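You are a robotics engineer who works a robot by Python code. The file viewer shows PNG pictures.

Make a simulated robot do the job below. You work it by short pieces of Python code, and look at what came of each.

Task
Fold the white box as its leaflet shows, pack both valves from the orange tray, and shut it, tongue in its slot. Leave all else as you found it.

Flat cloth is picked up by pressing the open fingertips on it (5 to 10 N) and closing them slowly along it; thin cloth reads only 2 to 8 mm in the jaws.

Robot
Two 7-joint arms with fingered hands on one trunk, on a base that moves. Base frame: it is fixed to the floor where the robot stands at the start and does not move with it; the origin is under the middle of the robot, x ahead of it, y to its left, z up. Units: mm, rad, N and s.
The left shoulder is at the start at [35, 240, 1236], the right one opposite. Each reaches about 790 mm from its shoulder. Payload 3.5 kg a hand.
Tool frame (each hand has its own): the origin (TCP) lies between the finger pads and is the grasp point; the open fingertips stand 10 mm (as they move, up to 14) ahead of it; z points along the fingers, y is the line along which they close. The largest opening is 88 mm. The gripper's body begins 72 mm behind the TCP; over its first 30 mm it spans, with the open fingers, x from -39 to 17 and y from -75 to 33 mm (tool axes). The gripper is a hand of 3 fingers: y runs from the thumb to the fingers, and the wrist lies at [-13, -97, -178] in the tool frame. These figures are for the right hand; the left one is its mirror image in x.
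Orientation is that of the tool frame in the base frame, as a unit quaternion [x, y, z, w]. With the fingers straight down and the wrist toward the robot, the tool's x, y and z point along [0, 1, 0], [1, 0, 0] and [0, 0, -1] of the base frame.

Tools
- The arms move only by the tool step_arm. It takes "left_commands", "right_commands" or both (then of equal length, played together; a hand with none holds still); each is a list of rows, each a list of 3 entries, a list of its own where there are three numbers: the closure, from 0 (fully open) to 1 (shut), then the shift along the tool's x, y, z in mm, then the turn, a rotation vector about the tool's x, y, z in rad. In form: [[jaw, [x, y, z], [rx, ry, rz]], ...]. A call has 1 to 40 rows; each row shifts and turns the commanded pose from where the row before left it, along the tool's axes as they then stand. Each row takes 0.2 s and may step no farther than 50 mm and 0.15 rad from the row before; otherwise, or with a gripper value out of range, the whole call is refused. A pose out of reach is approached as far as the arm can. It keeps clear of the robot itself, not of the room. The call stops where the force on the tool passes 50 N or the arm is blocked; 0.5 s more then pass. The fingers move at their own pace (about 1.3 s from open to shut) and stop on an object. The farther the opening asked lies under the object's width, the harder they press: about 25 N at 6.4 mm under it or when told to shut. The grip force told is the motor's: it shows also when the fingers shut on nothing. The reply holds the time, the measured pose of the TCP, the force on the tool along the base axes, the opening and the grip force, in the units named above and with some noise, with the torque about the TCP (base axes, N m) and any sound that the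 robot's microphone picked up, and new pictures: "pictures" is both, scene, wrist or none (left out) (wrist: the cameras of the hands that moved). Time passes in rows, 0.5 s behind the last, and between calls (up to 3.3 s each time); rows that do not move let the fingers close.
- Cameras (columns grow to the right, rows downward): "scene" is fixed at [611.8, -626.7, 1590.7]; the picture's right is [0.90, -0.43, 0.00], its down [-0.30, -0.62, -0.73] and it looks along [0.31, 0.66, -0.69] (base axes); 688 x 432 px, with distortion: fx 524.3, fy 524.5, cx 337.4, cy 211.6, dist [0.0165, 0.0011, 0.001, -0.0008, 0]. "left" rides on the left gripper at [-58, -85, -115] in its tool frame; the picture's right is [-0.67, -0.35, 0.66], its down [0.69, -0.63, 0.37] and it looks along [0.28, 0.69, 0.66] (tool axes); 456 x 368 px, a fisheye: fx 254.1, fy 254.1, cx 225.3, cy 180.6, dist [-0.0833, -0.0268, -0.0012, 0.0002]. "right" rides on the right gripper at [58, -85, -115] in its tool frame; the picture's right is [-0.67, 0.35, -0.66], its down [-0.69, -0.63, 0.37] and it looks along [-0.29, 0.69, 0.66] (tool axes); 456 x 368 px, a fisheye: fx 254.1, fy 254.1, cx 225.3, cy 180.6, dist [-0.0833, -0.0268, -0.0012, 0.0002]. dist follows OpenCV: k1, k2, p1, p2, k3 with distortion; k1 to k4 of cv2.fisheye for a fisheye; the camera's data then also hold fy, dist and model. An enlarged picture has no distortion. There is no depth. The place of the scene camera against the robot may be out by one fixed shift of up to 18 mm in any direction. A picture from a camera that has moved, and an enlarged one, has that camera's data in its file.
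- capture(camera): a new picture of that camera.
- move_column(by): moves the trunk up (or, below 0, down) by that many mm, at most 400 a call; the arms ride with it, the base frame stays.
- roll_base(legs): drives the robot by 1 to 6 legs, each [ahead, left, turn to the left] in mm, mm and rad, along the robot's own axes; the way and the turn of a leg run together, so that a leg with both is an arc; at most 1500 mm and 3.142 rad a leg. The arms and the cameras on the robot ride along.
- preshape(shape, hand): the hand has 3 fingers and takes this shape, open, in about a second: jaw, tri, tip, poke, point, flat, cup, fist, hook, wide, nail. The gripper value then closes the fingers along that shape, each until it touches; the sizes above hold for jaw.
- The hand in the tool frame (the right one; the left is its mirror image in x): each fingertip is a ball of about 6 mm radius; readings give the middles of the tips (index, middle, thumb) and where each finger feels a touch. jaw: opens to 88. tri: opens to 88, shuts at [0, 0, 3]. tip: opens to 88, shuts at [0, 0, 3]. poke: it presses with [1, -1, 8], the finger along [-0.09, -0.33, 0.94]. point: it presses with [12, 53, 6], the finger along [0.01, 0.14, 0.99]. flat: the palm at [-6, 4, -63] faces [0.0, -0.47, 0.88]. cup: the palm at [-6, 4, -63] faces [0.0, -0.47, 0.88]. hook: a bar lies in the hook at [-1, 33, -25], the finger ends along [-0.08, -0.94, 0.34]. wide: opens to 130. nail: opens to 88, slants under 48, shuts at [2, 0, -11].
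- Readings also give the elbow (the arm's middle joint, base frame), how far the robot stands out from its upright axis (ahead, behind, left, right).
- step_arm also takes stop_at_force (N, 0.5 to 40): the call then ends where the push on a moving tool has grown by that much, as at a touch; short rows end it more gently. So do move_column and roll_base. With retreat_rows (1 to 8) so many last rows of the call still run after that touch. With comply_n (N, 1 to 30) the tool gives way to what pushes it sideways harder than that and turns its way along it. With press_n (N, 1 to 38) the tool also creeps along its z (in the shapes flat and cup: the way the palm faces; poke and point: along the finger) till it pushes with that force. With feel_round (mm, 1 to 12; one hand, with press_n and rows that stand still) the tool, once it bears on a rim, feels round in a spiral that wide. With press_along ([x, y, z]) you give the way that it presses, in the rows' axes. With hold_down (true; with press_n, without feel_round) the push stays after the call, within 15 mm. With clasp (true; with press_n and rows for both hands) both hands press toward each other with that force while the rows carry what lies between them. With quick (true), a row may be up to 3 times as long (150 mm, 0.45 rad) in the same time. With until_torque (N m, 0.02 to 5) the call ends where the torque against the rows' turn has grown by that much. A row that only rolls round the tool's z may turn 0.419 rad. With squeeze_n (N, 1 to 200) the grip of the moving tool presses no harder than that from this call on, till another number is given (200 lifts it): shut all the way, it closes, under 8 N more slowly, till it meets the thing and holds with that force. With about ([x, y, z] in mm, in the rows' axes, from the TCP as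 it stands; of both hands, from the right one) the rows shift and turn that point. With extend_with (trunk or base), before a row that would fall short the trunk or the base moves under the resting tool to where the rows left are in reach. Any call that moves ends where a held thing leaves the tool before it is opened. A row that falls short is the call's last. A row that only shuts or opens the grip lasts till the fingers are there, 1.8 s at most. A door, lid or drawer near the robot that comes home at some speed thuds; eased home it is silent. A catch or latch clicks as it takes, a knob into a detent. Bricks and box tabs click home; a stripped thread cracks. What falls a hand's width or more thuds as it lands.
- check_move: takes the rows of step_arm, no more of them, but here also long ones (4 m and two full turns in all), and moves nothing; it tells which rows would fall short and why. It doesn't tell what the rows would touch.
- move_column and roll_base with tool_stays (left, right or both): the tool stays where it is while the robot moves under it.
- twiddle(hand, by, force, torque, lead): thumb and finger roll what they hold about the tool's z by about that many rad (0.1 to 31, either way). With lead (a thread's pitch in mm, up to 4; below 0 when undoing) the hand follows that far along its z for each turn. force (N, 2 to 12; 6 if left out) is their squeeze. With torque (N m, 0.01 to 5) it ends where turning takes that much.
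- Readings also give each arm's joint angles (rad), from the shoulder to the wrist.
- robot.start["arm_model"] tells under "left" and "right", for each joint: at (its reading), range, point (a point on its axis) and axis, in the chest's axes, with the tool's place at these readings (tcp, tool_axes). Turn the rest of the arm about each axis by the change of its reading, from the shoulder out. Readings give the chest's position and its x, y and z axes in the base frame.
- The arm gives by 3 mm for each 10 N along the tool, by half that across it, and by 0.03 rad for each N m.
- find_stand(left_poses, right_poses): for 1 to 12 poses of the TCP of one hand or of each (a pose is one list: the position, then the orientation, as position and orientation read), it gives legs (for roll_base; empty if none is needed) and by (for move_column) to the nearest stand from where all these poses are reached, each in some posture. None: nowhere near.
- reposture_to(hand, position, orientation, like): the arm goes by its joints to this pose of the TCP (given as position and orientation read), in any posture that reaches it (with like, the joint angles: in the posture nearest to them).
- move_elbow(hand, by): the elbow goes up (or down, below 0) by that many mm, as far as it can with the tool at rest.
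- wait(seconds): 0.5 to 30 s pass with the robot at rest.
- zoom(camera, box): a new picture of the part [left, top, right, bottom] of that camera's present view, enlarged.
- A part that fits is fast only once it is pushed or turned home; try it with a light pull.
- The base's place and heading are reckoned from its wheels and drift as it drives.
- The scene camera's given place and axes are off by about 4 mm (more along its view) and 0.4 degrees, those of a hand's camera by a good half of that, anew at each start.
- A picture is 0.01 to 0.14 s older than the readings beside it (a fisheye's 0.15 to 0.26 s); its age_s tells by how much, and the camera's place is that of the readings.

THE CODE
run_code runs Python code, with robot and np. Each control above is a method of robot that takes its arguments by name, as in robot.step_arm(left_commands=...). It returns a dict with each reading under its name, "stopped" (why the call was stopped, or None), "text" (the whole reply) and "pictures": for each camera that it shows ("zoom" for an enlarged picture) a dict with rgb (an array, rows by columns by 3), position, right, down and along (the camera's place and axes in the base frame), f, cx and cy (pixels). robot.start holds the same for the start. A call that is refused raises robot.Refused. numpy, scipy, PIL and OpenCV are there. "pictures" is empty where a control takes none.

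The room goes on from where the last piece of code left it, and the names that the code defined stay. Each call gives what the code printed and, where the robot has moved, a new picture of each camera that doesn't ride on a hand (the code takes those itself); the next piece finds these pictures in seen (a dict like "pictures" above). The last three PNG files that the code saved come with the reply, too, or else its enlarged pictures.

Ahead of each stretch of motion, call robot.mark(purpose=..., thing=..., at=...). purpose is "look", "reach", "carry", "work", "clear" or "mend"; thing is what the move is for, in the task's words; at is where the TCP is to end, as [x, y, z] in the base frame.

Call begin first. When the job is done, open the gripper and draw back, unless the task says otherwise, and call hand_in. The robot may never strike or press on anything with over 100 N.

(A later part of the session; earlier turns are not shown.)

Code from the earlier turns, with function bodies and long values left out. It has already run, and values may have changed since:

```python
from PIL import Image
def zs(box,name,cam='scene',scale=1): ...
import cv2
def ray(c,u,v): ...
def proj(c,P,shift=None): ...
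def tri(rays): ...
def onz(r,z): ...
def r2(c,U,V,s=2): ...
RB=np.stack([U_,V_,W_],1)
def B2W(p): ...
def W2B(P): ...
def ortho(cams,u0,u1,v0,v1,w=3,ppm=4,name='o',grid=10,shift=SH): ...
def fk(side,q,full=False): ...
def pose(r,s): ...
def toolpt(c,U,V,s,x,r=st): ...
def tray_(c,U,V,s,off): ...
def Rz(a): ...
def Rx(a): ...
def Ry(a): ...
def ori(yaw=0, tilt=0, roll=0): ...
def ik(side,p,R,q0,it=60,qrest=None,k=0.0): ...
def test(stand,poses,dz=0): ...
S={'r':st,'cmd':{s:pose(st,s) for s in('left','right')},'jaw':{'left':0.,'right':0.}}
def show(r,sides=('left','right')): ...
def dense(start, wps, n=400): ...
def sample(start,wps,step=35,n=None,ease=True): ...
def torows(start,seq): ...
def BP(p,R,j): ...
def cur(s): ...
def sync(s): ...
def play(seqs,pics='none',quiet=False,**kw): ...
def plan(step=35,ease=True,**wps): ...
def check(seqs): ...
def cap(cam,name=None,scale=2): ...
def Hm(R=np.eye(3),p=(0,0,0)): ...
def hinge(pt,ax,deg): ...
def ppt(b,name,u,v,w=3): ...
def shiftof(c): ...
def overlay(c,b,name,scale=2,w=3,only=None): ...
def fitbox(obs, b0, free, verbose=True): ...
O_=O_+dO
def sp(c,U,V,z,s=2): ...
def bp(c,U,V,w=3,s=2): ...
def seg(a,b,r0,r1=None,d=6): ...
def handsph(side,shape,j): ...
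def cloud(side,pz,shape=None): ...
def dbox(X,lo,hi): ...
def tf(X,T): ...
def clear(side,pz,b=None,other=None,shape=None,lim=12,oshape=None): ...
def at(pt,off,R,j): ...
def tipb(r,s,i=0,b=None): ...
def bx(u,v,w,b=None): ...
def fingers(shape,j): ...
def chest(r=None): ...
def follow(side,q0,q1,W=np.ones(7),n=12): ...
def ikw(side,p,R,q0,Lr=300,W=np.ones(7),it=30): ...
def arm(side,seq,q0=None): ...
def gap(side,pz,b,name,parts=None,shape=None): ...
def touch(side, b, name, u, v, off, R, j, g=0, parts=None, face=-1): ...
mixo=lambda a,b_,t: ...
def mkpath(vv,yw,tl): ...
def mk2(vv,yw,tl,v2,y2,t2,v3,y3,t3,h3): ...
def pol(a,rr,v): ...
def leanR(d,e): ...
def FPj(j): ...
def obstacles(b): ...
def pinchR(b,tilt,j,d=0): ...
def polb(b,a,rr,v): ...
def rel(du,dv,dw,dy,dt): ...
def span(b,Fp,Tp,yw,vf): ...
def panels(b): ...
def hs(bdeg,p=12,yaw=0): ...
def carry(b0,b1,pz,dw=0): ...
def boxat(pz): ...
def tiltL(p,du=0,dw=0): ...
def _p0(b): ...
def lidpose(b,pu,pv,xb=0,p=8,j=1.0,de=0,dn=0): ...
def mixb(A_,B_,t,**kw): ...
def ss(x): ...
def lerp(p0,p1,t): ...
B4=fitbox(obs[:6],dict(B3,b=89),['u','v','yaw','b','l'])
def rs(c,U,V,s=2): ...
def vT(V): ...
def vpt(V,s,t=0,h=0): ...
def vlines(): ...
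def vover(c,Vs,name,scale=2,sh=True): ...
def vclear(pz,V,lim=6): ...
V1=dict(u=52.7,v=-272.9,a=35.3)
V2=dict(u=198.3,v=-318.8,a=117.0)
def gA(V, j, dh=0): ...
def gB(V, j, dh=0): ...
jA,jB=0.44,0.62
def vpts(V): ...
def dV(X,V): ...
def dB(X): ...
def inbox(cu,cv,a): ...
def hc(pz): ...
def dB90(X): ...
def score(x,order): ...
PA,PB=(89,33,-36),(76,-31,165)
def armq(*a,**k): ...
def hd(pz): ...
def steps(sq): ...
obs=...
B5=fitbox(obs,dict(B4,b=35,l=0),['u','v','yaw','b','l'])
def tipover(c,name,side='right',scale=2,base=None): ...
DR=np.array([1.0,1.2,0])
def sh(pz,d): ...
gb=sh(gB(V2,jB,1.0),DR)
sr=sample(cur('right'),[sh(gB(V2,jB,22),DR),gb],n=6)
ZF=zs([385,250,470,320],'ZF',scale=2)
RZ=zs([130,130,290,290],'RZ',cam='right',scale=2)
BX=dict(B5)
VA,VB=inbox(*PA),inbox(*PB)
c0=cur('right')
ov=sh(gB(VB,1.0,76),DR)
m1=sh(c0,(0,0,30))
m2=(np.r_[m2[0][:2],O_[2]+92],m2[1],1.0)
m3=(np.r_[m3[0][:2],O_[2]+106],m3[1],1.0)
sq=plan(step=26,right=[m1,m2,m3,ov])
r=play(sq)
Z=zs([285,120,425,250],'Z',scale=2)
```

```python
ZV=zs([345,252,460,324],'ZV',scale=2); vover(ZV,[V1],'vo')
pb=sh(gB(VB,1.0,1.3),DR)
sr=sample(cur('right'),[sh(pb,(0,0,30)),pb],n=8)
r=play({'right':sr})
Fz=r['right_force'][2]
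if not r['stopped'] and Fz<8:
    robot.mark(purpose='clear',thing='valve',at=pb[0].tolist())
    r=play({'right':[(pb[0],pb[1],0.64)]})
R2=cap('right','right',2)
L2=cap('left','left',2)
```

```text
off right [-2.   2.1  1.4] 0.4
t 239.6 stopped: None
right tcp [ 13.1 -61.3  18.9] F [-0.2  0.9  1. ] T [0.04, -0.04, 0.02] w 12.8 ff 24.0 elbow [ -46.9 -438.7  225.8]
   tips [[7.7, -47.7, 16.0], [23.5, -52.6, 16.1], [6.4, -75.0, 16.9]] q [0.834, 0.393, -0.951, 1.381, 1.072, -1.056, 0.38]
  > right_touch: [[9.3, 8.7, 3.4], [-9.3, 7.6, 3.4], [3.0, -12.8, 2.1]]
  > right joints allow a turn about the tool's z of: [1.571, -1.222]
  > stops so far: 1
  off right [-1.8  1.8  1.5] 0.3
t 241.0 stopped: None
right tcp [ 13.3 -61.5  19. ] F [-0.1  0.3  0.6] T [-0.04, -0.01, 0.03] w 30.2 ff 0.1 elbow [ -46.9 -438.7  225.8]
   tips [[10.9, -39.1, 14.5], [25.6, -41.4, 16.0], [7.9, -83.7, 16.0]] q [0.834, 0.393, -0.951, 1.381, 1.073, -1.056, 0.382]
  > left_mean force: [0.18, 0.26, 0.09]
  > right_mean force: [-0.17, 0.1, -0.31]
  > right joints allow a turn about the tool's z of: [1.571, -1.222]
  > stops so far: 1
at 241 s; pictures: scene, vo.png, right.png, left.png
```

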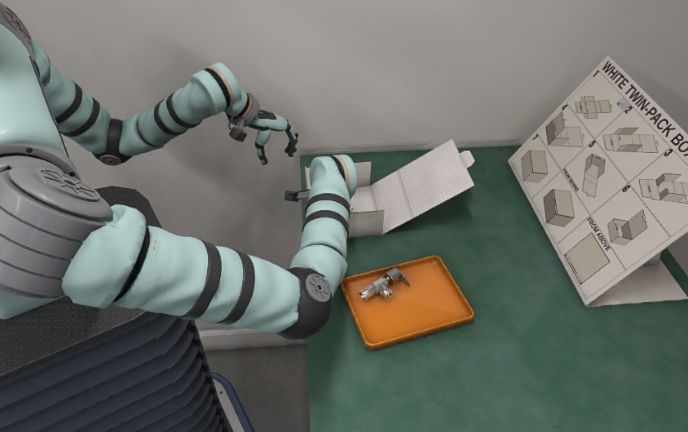

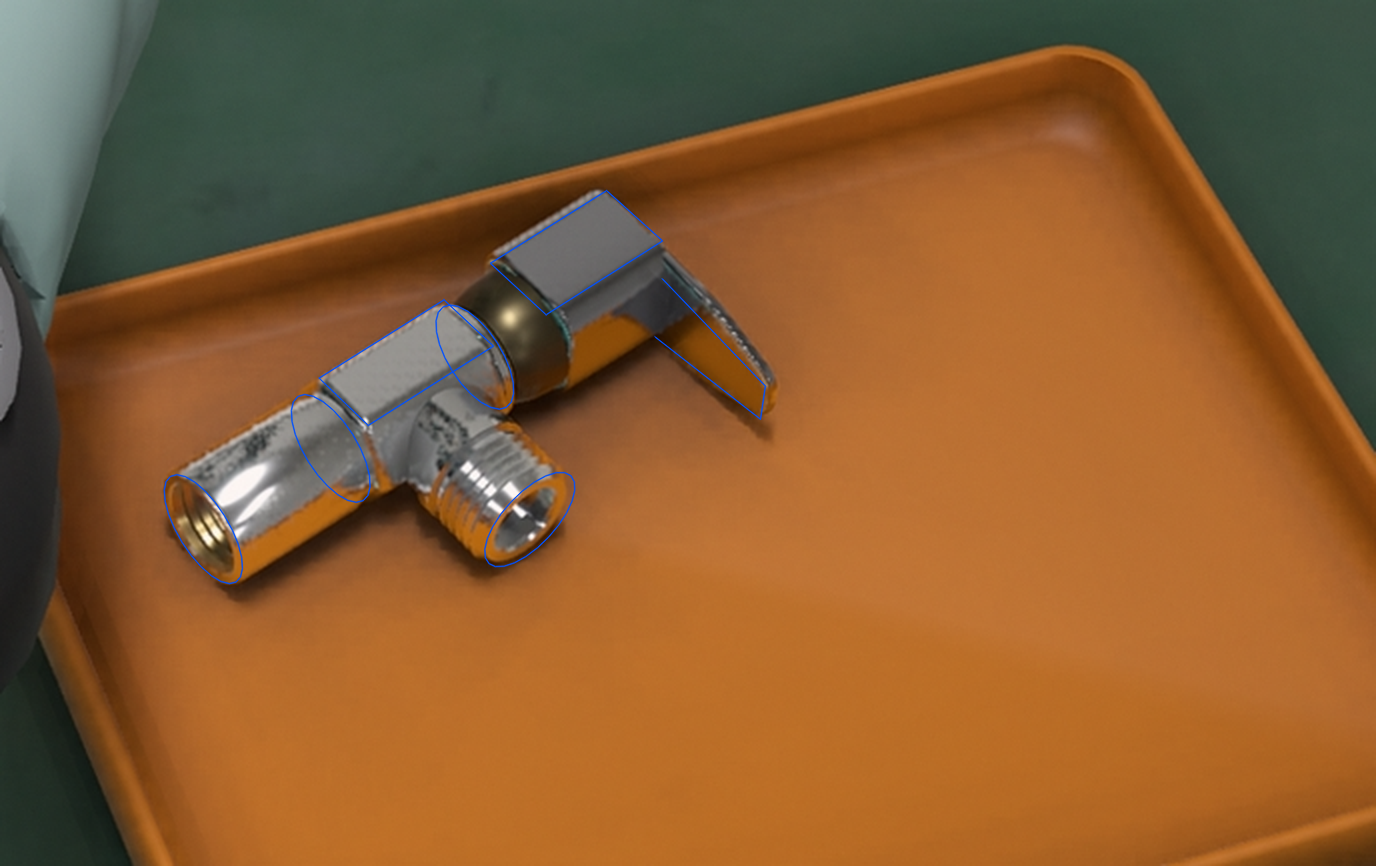

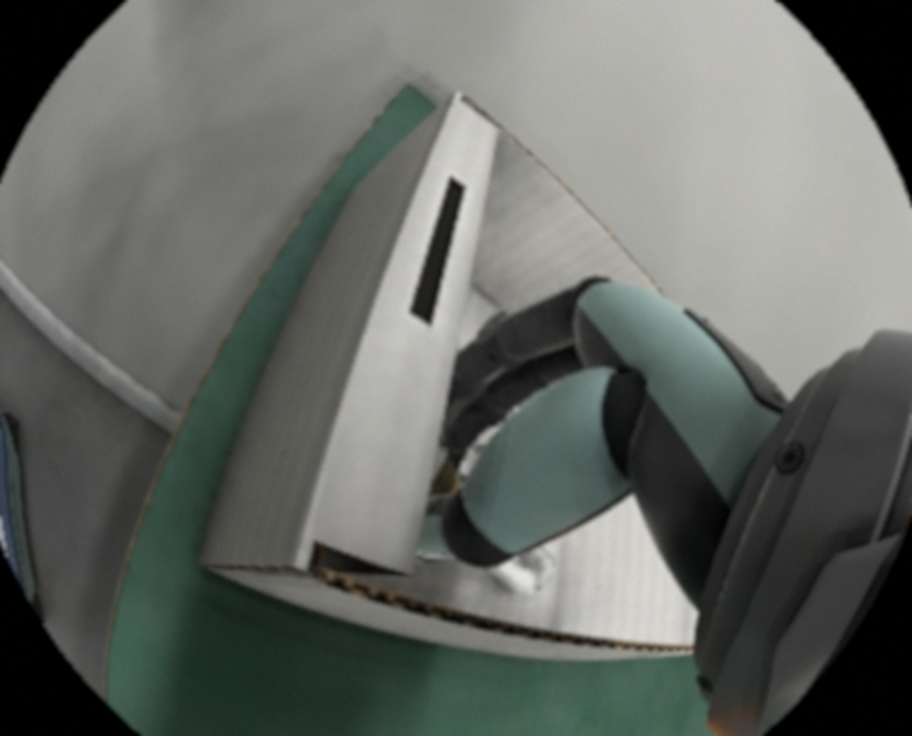

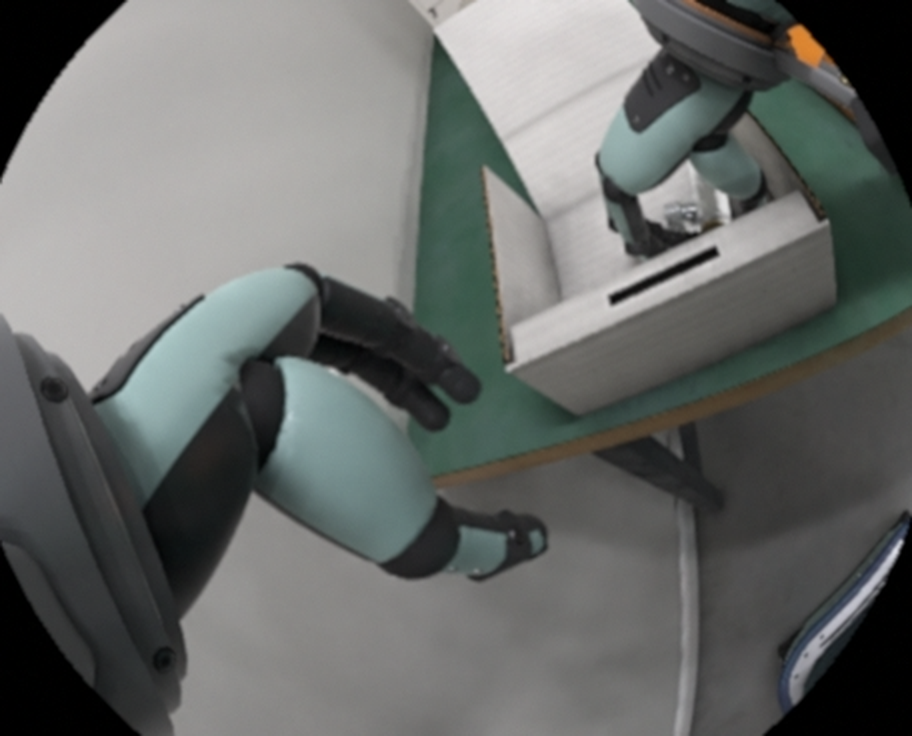

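```python
c0=cur('right'); jA=0.45
def gA(V,j,dh=0,ds=0,dt=0): return at(vpt(V,38.5+ds,-8.9+dt,0.3+dh),(0,0,2.5),ori(V['a']+90),j)
preA=sh(gA(V1,jA,36,0,-1.5),DR)
m1=sh(c0,(0,0,40)); m2=lerp(c0,preA,0.08); m2=(np.r_[m2[0][:2],O_[2]+88],m2[1],0.6); m3=lerp(c0,preA,0.45); m3=(np.r_[m3[0][:2],O_[2]+98],m3[1],0.52); m4=lerp(c0,preA,0.92); m4=(np.r_[m4[0][:2],O_[2]+72],m4[1],jA)
sq=plan(step=28,right=[m1,m2,m3,m4,preA]); steps(sq)
print([clear('right',q,BX,lim=10) for q in sq['right']]); arm('right',sq['right'])
robot.mark(purpose='reach',thing='second valve',at=preA[0].tolist())
r=play(sq)
Z=zs([285,120,425,250],'Z',scale=2); vover(Z,[VB],'Z')
RZ=zs([120,130,300,310],'RZ',cam='right',scale=2); vover(RZ,[V1],'RZ'); tipover(RZ,'RZ',base='RZ')
ZF=zs([345,240,430,310],'ZF',scale=2); vover(ZF,[V1],'ZF'); tipover(ZF,'ZF',base='ZF')
```

```text
right [(5, 0.0), (15, 0.0), (23, 0.01), (29, 0.05), (20, 0.08), (25, 0.09), (26, 0.09), (24, 0.09), (25, 0.09), (25, 0.09), (25, 0.09), (20, 0.07), (15, 0.04), (5, 0.01)]
['', '', '', '', '', '', '', '', '', '', '', '', '', '']
right elbow max v -442 min w 227 end [ -14.9 -556.1  270.2] wrist max v -161 end [ 157.4 -329.7  230. ] err 0 q [0.76, 0.8, -0.76, 1.33, 2.12, -1.5, -0.87]
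t 244.8 stopped: None
right tcp [  89.6 -256.7   52.6] F [ 0.3 -0.1  0.2] T [-0.0, -0.02, -0.02] w 48.7 ff 0.0 elbow [ -16.7 -557.2  270.2]
   tips [[68.1, -235.9, 48.7], [79.1, -226.9, 49.6], [107.6, -280.6, 49.4]] q [0.763, 0.801, -0.752, 1.34, 2.117, -1.515, -0.855]
  > right joints allow a turn about the tool's z of: [3.491, -3.316]
  > stops so far: 1
at 245 s; pictures: scene, Z.png, RZ.png, ZF.png
```

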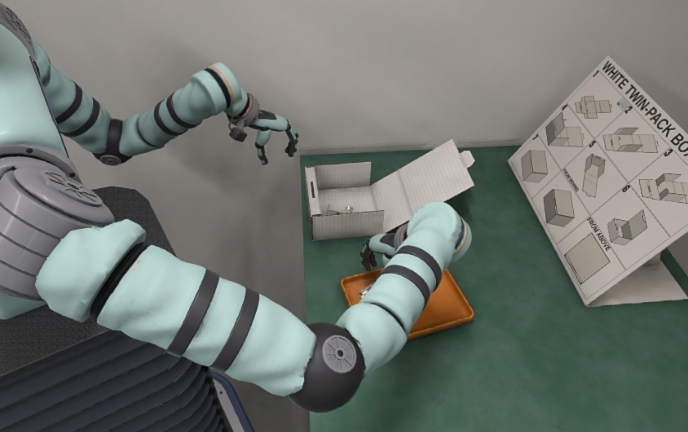

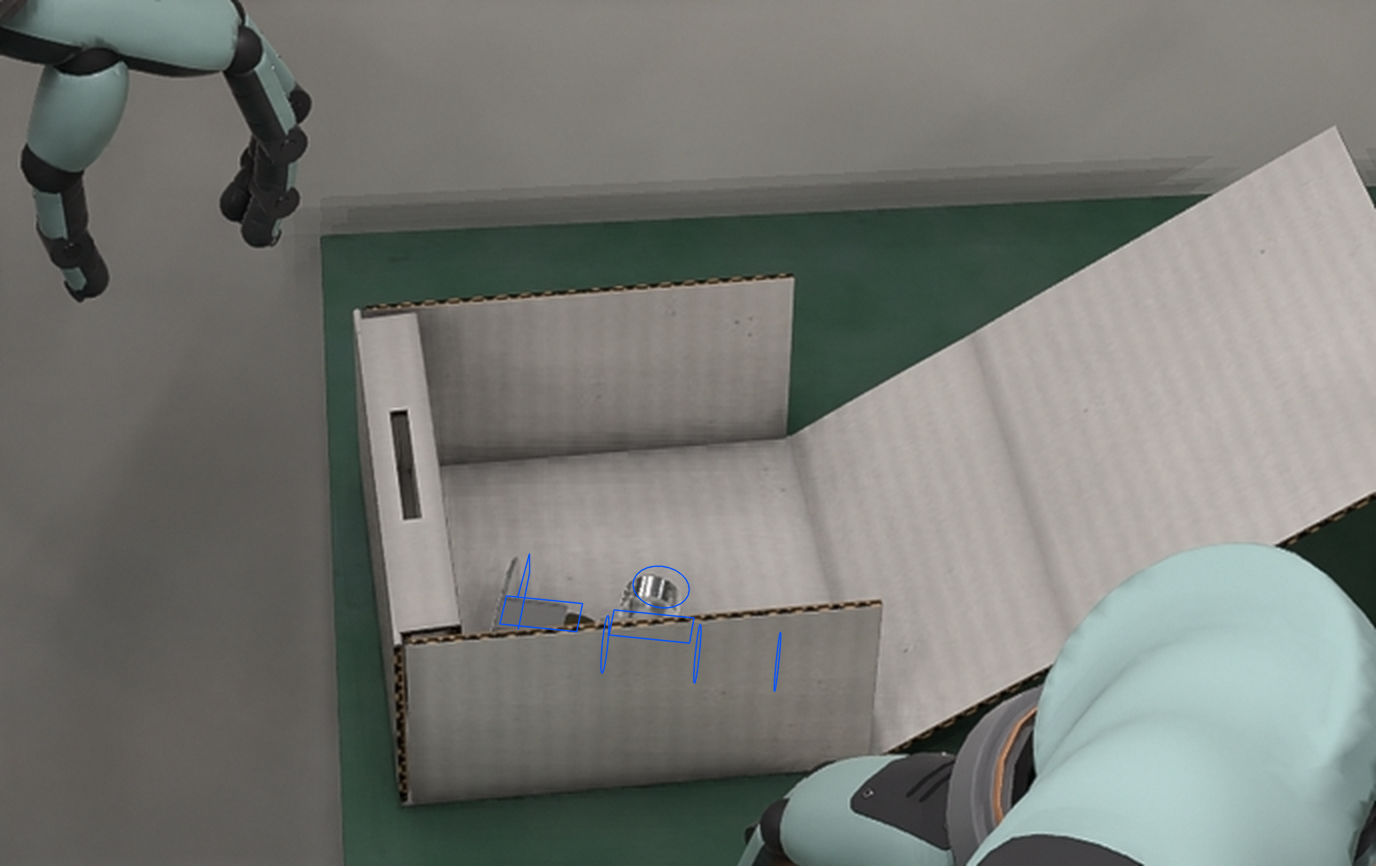

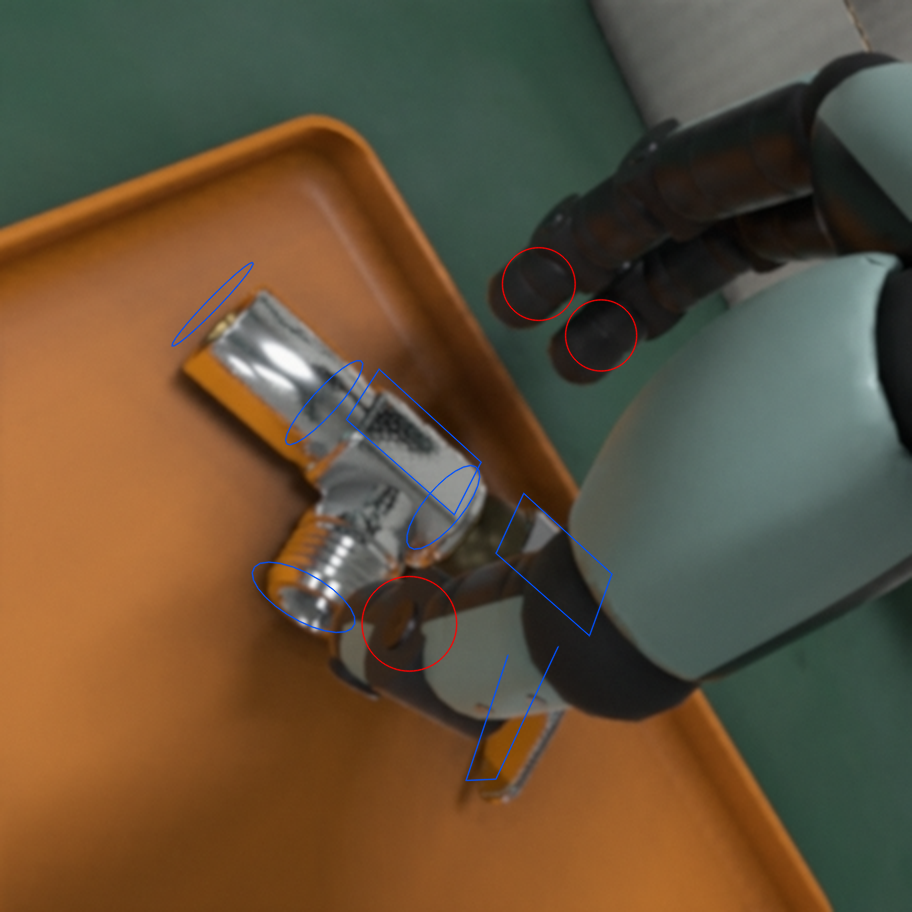

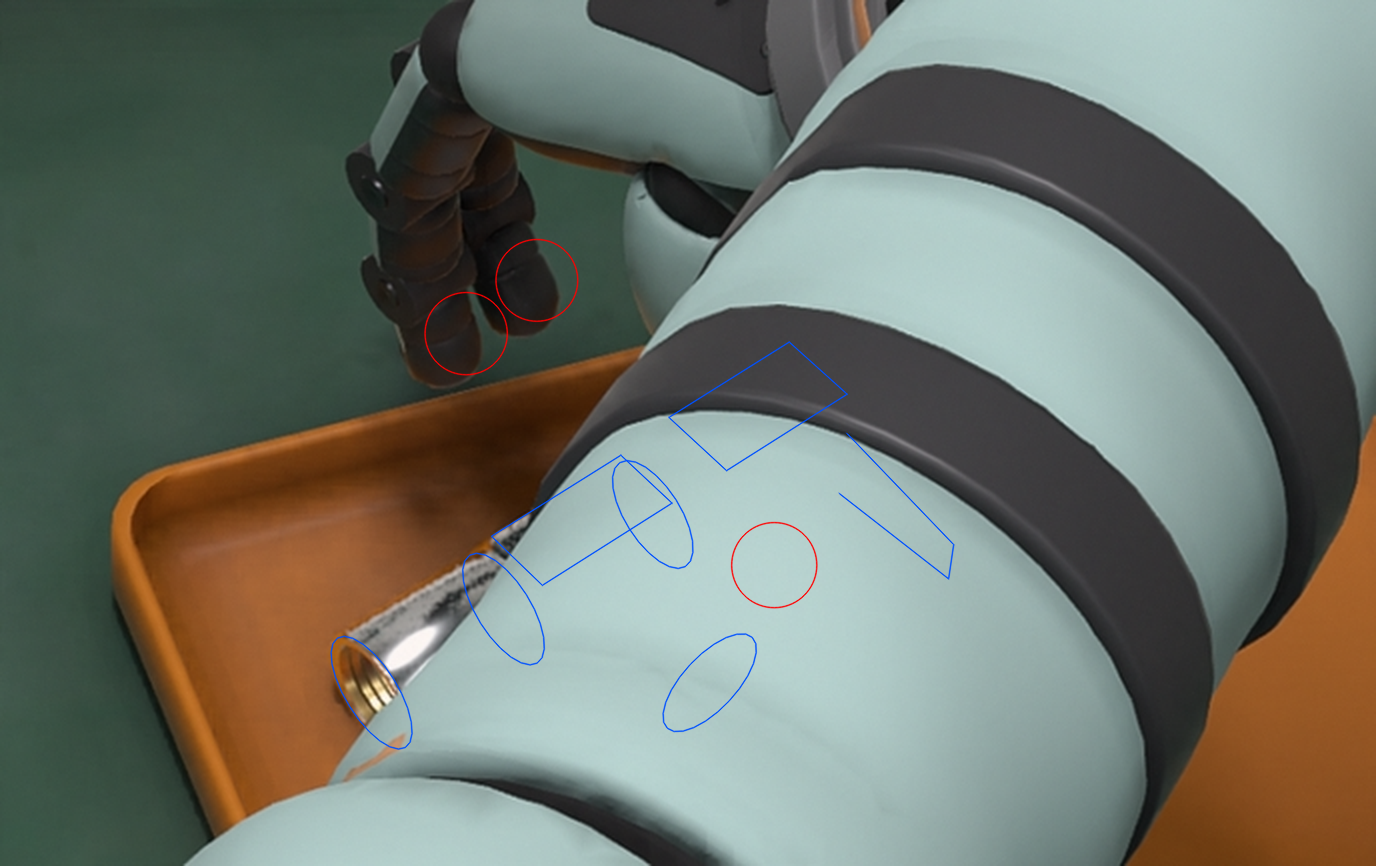

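```python
DR=np.array([4.5,0.3,0])
ga=sh(gA(V1,jA,2.2,0,-1.5),DR)
sr=sample(cur('right'),[sh(ga,(0,0,18)),ga],n=6)
robot.mark(purpose='reach',thing='second valve',at=ga[0].tolist())
r=play({'right':sr},stop_at_force=4)
if not r['stopped']:
    r=play({'right':[(ga[0],ga[1],1.0)]},squeeze_n=20)
RZ=zs([120,130,300,310],'RZ',cam='right',scale=2)
ZF=zs([335,245,420,315],'ZF',scale=2)
```

```text
t 246.6 stopped: None
right tcp [  95.4 -257.6   18.6] F [ 0.2 -0.9  1.8] T [0.03, 0.02, 0.01] w 48.7 ff 0.0 elbow [ -19.4 -545.5  255.7]
   tips [[73.9, -236.7, 14.7], [84.9, -227.8, 15.6], [113.4, -281.5, 15.4]] q [0.742, 0.738, -0.75, 1.225, 2.084, -1.494, -0.955]
  > right_touch: [-, [-11.6, 39.5, 0.6], -]
  > right joints allow a turn about the tool's z of: [3.491, -3.142]
  > stops so far: 1
t 248.1 stopped: None
right tcp [  94.2 -257.6   18.6] F [-0.5  0.7  0.2] T [0.02, 0.02, -0.01] w 31.0 ff 20.3 elbow [ -22.1 -542.   253.3]
   tips [[75.4, -243.2, 15.7], [88.4, -234.6, 15.1], [108.2, -276.2, 16.8]] q [0.742, 0.737, -0.75, 1.223, 2.082, -1.492, -0.955]
  > left_mean force: [0.08, -0.01, -0.1]
  > right_mean force: [0.07, 0.34, 0.17]
  > right_touch: [[6.2, 19.2, 2.8], [-9.0, 18.6, 3.1], [-0.3, -20.1, 1.4]]
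  > right joints allow a turn about the tool's z of: [3.491, -3.142]
  > stops so far: 1
at 248 s; pictures: scene, RZ.png, ZF.png
```

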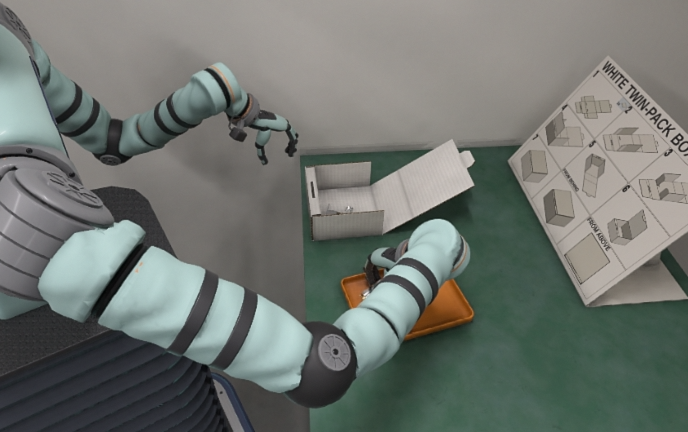

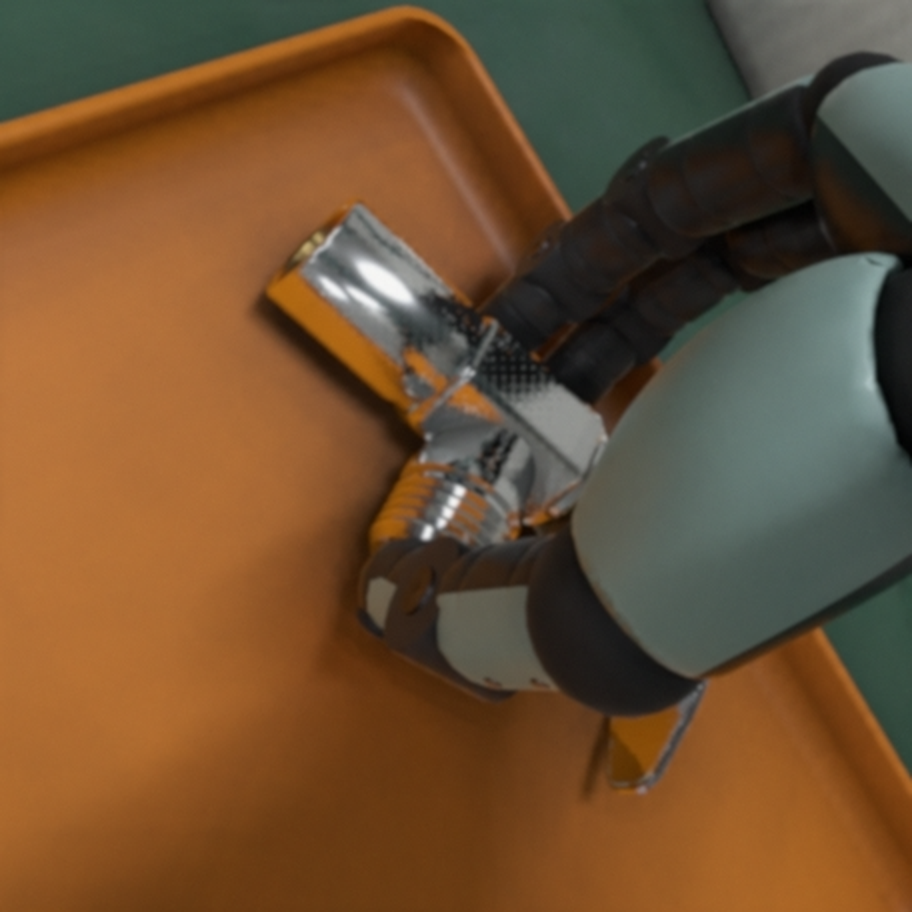

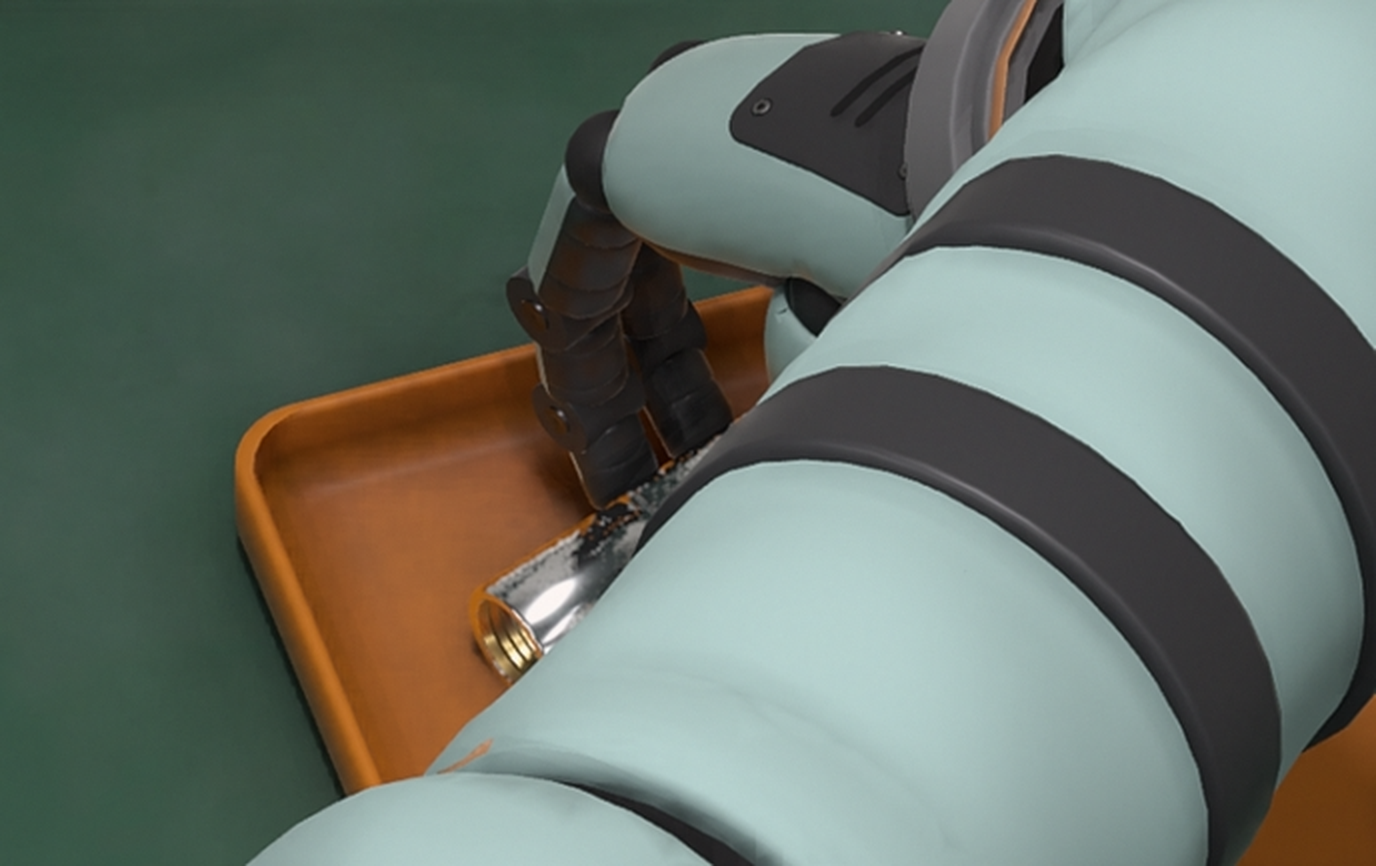

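```python
DR=np.array([3.5,0.8,0])
c0=cur('right'); ov=sh(gA(VA,1.0,62),DR)
m1=sh(c0,(0,0,32)); m2=lerp(c0,ov,0.25); m2=(np.r_[m2[0][:2],O_[2]+92],m2[1],1.0); m3=lerp(c0,ov,0.62); m3=(np.r_[m3[0][:2],O_[2]+104],m3[1],1.0); m4=lerp(c0,ov,0.93); m4=(np.r_[m4[0][:2],O_[2]+92],m4[1],1.0)
sq=plan(step=27,right=[m1,m2,m3,m4,ov]); steps(sq)
def held(q,V0,q0):
    T=Hm(RB.T@q[1],W2B(q[0]))@np.linalg.inv(Hm(RB.T@q0[1],W2B(q0[0]))); X=vpts(V0); X[:,:3]=X[:,:3]@T[:3,:3].T+T[:3,3]; X[:,3]=0; X=np.r_[X-[0,0,11,0],X]; return X
print([round(dB(held(q,V1,gA(V1,1,2.2)))) for q in sq['right']],[clear('right',q,BX,other=cur('left'),lim=8) for q in sq['right']])
robot.mark(purpose='carry',thing='second valve',at=sh(gA(VA,1,2.5),DR)[0].tolist())
r=play(sq)
R2=cap('right','right',2); vover(R2,[VA,VB],'right')
L2=cap('left','left',2); vover(L2,[VA,VB],'left')
```

```text
right [(4, 0.0), (12, 0.0), (16, 0.0), (19, 0.08), (27, 0.09), (27, 0.09), (20, 0.09), (20, 0.09), (20, 0.09), (19, 0.09), (19, 0.09), (19, 0.09), (19, 0.09), (20, 0.09), (19, 0.08), (15, 0.06), (11, 0.04), (4, 0.01)]
[106, 106, 105, 98, 79, 58, 43, 30, 19, 17, 18, 18, 17, 24, 37, 22, 13, 10] ['index-tray:-5 middle-tray:-5 thumb-tray:-4', 'index-tray:8 middle-tray:8', '', '', '', '', '', '', '', '', '', '', '', '', '', 'cam-o.thumb:58', 'cam-o.palm:46', 'cam-o.palm:42']
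  off right [-2.3  1.7 -1.2] 0.4
t 252.7 stopped: None
right tcp [38.9 -6.9 77. ] F [ 0.8  0.1 -2.3] T [0.03, 0.03, 0.02] w 31.1 ff 20.2 elbow [ -39.9 -378.4  262.7]
   tips [[46.2, 12.1, 73.7], [57.9, 7.2, 73.4], [27.1, -27.0, 75.4]] q [1.026, 0.278, -0.967, 1.269, 0.942, -1.244, 0.935]
  > right_touch: [[4.4, 18.1, 2.7], [-8.8, 17.9, 3.0], [0.7, -20.3, 2.1]]
  > right joints allow a turn about the tool's z of: [1.396, -1.222]
  > stops so far: 1
at 253 s; pictures: scene, right.png, left.png
```

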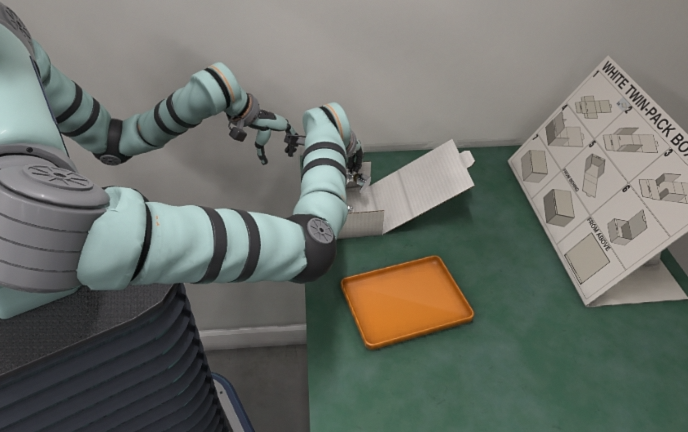

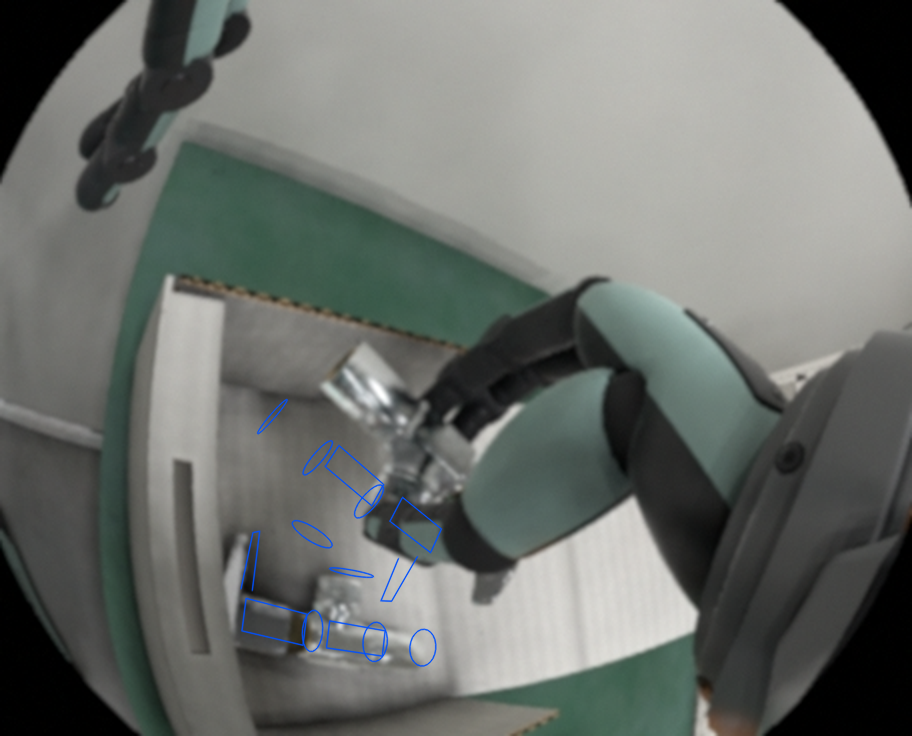

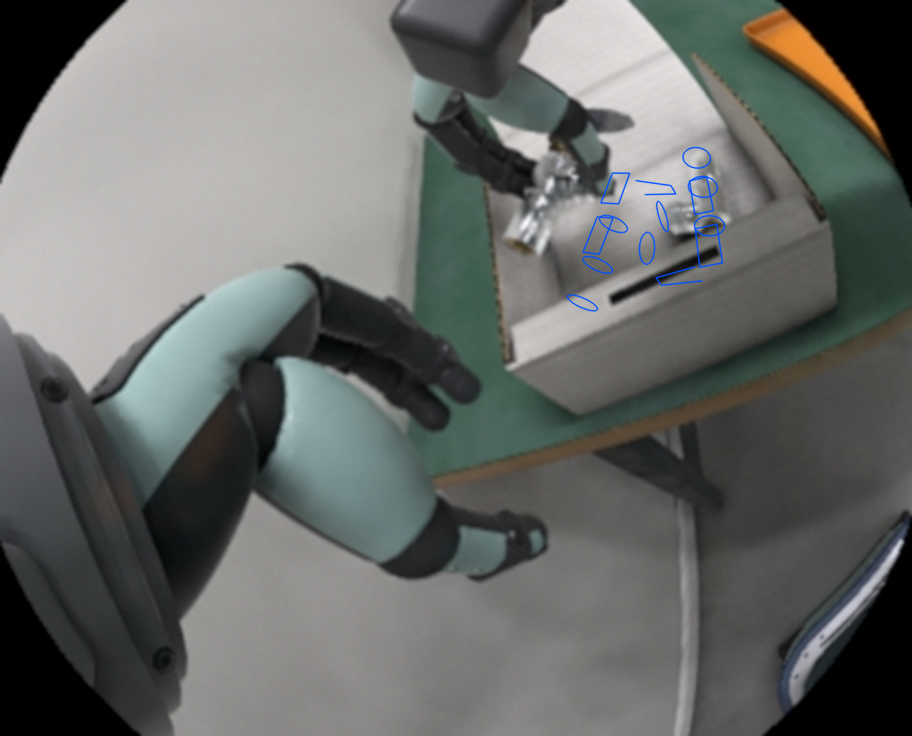

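```python
pa=sh(gA(VA,1.0,2.0,-1.5,0),DR)
sr=sample(cur('right'),[sh(pa,(0,0,28)),pa],n=7)
r=play({'right':sr})
if not r['stopped'] and r['right_force'][2]<8:
    robot.mark(purpose='clear',thing='second valve',at=pa[0].tolist())
    r=play({'right':[(pa[0],pa[1],0.48)]})
R2=cap('right','right',2); vover(R2,[VA,VB],'right')
L2=cap('left','left',2)
```

```text
off right [-3.   1.1 -0.9] 0.4
t 254.3 stopped: None
right tcp [36.9 -6.7 17.3] F [ 0.1 -1.  -1.9] T [0.01, 0.01, 0.06] w 31.1 ff 19.9 elbow [ -59.  -373.6  242.5]
   tips [[44.2, 12.4, 14.0], [55.8, 7.4, 13.7], [25.1, -26.8, 15.7]] q [0.97, 0.216, -1.011, 1.114, 0.834, -1.063, 0.857]
  > right_touch: [[3.7, 18.7, 3.3], [-9.3, 18.4, 3.1], [-0.3, -20.2, 1.3]]
  > right joints allow a turn about the tool's z of: [0.873, -0.873]
  > stops so far: 1
t 255.5 stopped: None
right tcp [39.3 -6.9 18. ] F [ 0.4 -0.5 -0.5] T [-0.04, 0.02, -0.01] w 45.0 ff 0.0 elbow [ -56.  -375.6  242.3]
   tips [[50.4, 20.7, 14.3], [62.0, 11.9, 15.0], [23.4, -31.9, 16.2]] q [0.97, 0.216, -1.011, 1.11, 0.834, -1.059, 0.855]
  > left_mean force: [0.02, 0.17, 0.23]
  > right_mean force: [0.08, -0.04, -0.77]
  > right joints allow a turn about the tool's z of: [0.873, -0.873]
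  > stops so far: 1
at 256 s; pictures: scene, right.png, left.png
```

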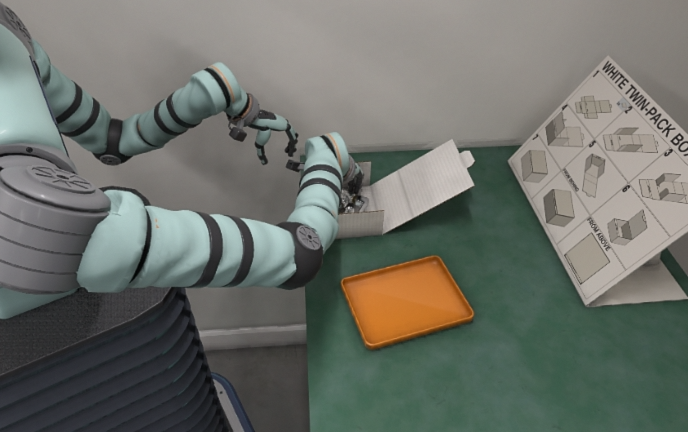

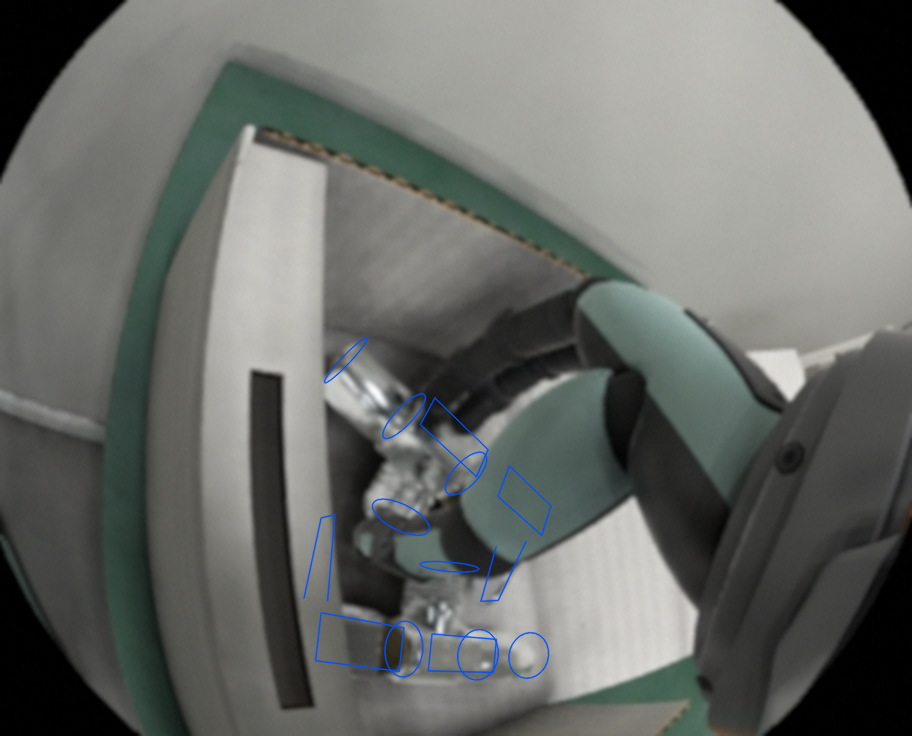

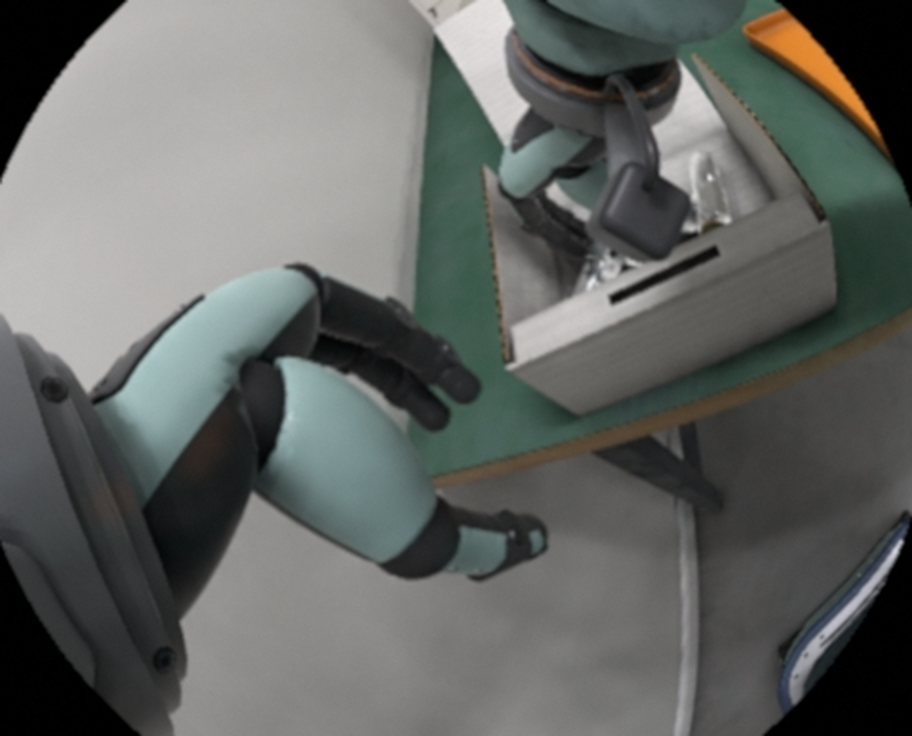

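```python
DR=np.array([3.0,0.5,0]); DL=np.array([2.,0,0])
PU,PV=329,-35
Bl=lambda b_,l_=0,**k: dict(B5,b=b_,l=l_,**k)
P_=-3
ins=sh(lidpose(Bl(42.5,-2),PU,PV,9,P_,0.0),DR)
pre=sh(lidpose(Bl(43,-2),PU-6,-104,14,P_,0.0),DR)
c0=cur('right')
m1=sh(c0,(0,0,45)); m2=lerp(c0,pre,0.1); m2=(B2W((48,-25,98)),m2[1],0.45); m3=lerp(c0,pre,0.5); m3=(B2W((130,-115,128)),m3[1],0.2); m4=lerp(c0,pre,0.88); m4=(B2W((215,-148,128)),m4[1],0.0)
sq=plan(step=30,right=[m1,m2,m3,m4,pre,ins]); steps(sq)
print([W2B(q[0]).round(0).tolist() for q in sq['right']])
print([clear('right',q,B5,other=cur('left'),lim=14) for q in sq['right']])
qq,_,_=arm('right',sq['right']); check(sq)
path=[sh(lidpose(Bl(b_,l_),PU,PV,xb,P_,1.0),DR) for b_,l_,xb in ((52,0,4),(68,1,0),(85,2,0),(89,20,0),(89,45,0))]
st=ins
for p_ in path:
    s_=sample(st,[p_],n=4); qq,_,_=arm('right',s_,qq); st=p_; print('   ',W2B(p_[0]),clear('right',p_,None,lim=50))
```

```text
right [(3, 0.0), (8, 0.0), (13, 0.0), (15, 0.0), (15, 0.04), (18, 0.08), (16, 0.1), (13, 0.1), (14, 0.1), (15, 0.1), (16, 0.1), (16, 0.1), (16, 0.1), (15, 0.1), (13, 0.1), (12, 0.1), (12, 0.1), (12, 0.1), (12, 0.1), (12, 0.1), (11, 0.1), (11, 0.1), (10, 0.1), (11, 0.1), (14, 0.1), (16, 0.1), (13, 0.06), (18, 0.03), (19, 0.02), (15, 0.02), (9, 0.01), (3, 0.0)]
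[[40.0, -8.0, 21.0], [40.0, -8.0, 29.0], [40.0, -8.0, 41.0], [40.0, -8.0, 57.0], [40.0, -9.0, 72.0], [44.0, -16.0, 88.0], [48.0, -26.0, 99.0], [54.0, -36.0, 105.0], [62.0, -47.0, 110.0], [71.0, -58.0, 115.0], [81.0, -70.0, 119.0], [92.0, -81.0, 123.0], [103.0, -92.0, 125.0], [114.0, -102.0, 127.0], [124.0, -111.0, 128.0], [134.0, -118.0, 128.0], [144.0, -125.0, 128.0], [154.0, -132.0, 128.0], [164.0, -139.0, 128.0], [175.0, -144.0, 128.0], [186.0, -148.0, 128.0], [196.0, -151.0, 128.0], [207.0, -150.0, 128.0], [217.0, -147.0, 128.0], [229.0, -141.0, 126.0], [242.0, -132.0, 123.0], [250.0, -123.0, 122.0], [252.0, -105.0, 123.0], [251.0, -86.0, 123.0], [249.0, -71.0, 124.0], [248.0, -62.0, 125.0], [247.0, -59.0, 125.0]]
['middle-base:9 middle-sL:9 index-base:9 thumb-base:10 index-sL:10 middle-table:12 index-table:12 thumb-table:13 cam-o.index:47', 'middle-sL:9 index-sL:10 cam-o.index:47', 'middle-sL:10 index-sL:11 cam-o.index:45', 'index-sL:13 cam-o.palm:43', 'cam-o.palm:44', 'cam-o.palm:56', '', '', '', '', '', '', '', '', '', '', '', '', '', '', '', '', '', '', '', '', '', '', 'index-l:7', 'index-l:0', 'index-l:-3 middle-l:13', 'index-l:-4 middle-l:10']
right elbow max v -375 min w 198 end [ -47.5 -416.3  230.9] wrist max v -97 end [ 173.3 -242.4  171.2] err 0 q [0.85, 0.27, -0.29, 0.74, 1.56, -0.52, 1.28]
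every row is in reach
right fingertips at the last pose, as now bent (base frame): [[1192.0, -2.0, 930.0], [1183.0, 2.0, 920.0], [1146.0, 13.0, 964.0]]
right elbow max v -424 min w 209 end [ -58.2 -448.2  209. ] wrist max v -243 end [ 143.3 -244.7  185. ] err 0 q [0.73, 0.33, -0.37, 1.04, 1.26, -0.44, 1.55]
    [222.  -61.1 149.1] 
right elbow max v -454 min w 173 end [ -96.1 -466.5  173.5] wrist max v -245 end [  90.7 -248.8  190.1] err 0 q [0.57, 0.28, -0.31, 1.34, 0.87, -0.4, 1.65]
    [175.  -64.7 176. ] 
right elbow max v -469 min w 147 end [-137.  -481.7  147. ] wrist max v -250 end [  35.2 -253.   171.5] err 0 q [0.41, 0.23, -0.35, 1.51, 0.63, -0.2, 1.46]
    [119.2 -69.  188.4] 
right elbow max v -486 min w 140 end [-151.1 -500.1  139.6] wrist max v -254 end [  -0.2 -255.8  130.1] err 0 q [0.35, 0.27, -0.48, 1.51, 0.39, 0.2, 1.2]
    [ 70.3 -72.8 182.5] 
right elbow max v -500 min w 139 end [-151.9 -499.6  139.2] wrist max v -256 end [ -13.2 -256.8   73. ] err 0 q [0.35, 0.27, -0.59, 1.34, 0.07, 0.71, 0.9]
    [ 27.4 -76.1 156.1] flange-tray:14 flange-table:25
at 256 s; pictures: scene
```

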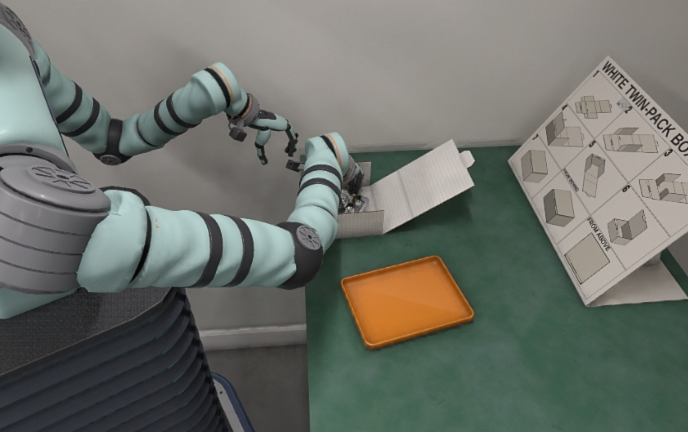

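```python
PU,PV=327,-35
for P_,bi,xb in ((0,39,10),(0,39.5,14),(2,39,14)):
    ins=sh(lidpose(Bl(bi,-2),PU,PV,xb,P_,0.0),DR)
    pre=sh(lidpose(Bl(bi+.5,-2),PU-5,-102,xb+4,P_,0.0),DR)
    m3=lerp(c0,pre,0.5); m3=(B2W((132,-112,124)),m3[1],0.2); m4=lerp(c0,pre,0.88); m4=(B2W((218,-143,120)),m4[1],0.0)
    sq=plan(step=40,right=[m1,m2,m3,m4,pre,ins]); 
    print(P_,bi,xb,len(sq['right']),[clear('right',q,B5,lim=14) for q in sq['right']][6:])
    qq,_,_=arm('right',sq['right'])
    path=[sh(lidpose(Bl(b_,l_),PU,PV,x_,P_,1.0),DR) for b_,l_,x_ in ((52,0,4),(68,1,0),(85,2,0),(89,20,0),(89,42,-5))]
    qq,_,_=arm('right',sample(ins,path,n=16),qq); print(clear('right',path[-1],None,lim=50))
```

```text
0 39 10 24 ['', '', '', '', '', '', '', '', '', '', '', '', '', '', '', '', 'index-l:9', 'index-l:7']
right elbow max v -376 min w 206 end [ -39.6 -400.8  248. ] wrist max v -97 end [ 187.6 -242.2  171.9] err 0 q [0.92, 0.26, -0.26, 0.59, 1.64, -0.61, 1.2]
right elbow max v -409 min w 130 end [-175.2 -499.7  129.9] wrist max v -243 end [ -23.8 -258.5   91.6] err 0 q [0.28, 0.22, -0.5, 1.45, 0.03, 0.47, 1.08]
flange-tray:36 flange-table:43
0 39.5 14 23 ['', '', '', '', '', '', '', '', '', '', '', '', '', '', 'index-l:13', 'index-l:6', 'index-l:4']
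right elbow max v -376 min w 203 end [ -43.2 -404.   241.8] wrist max v -97 end [ 182.4 -242.6  166.7] err 0 q [0.9, 0.25, -0.26, 0.62, 1.66, -0.55, 1.09]
right elbow max v -412 min w 129 end [-176.6 -498.9  129.4] wrist max v -243 end [ -23.8 -258.5   91.6] err 0 q [0.28, 0.21, -0.49, 1.45, 0.01, 0.47, 1.1]
flange-tray:36 flange-table:43
2 39 14 23 ['', '', '', '', '', '', '', '', '', '', '', '', '', '', '', 'index-l:7', 'index-l:5']
right elbow max v -376 min w 206 end [ -39.4 -400.5  248.4] wrist max v -97 end [ 187.8 -242.5  171.1] err 0 q [0.92, 0.26, -0.26, 0.58, 1.66, -0.59, 1.09]
right elbow max v -409 min w 127 end [-184.2 -498.1  126.9] wrist max v -243 end [ -27.5 -259.1   96.7] err 0 q [0.26, 0.19, -0.46, 1.48, -0.03, 0.41, 1.13]
flange-tray:42 flange-table:48
at 256 s; pictures: none, as the robot has not moved
```

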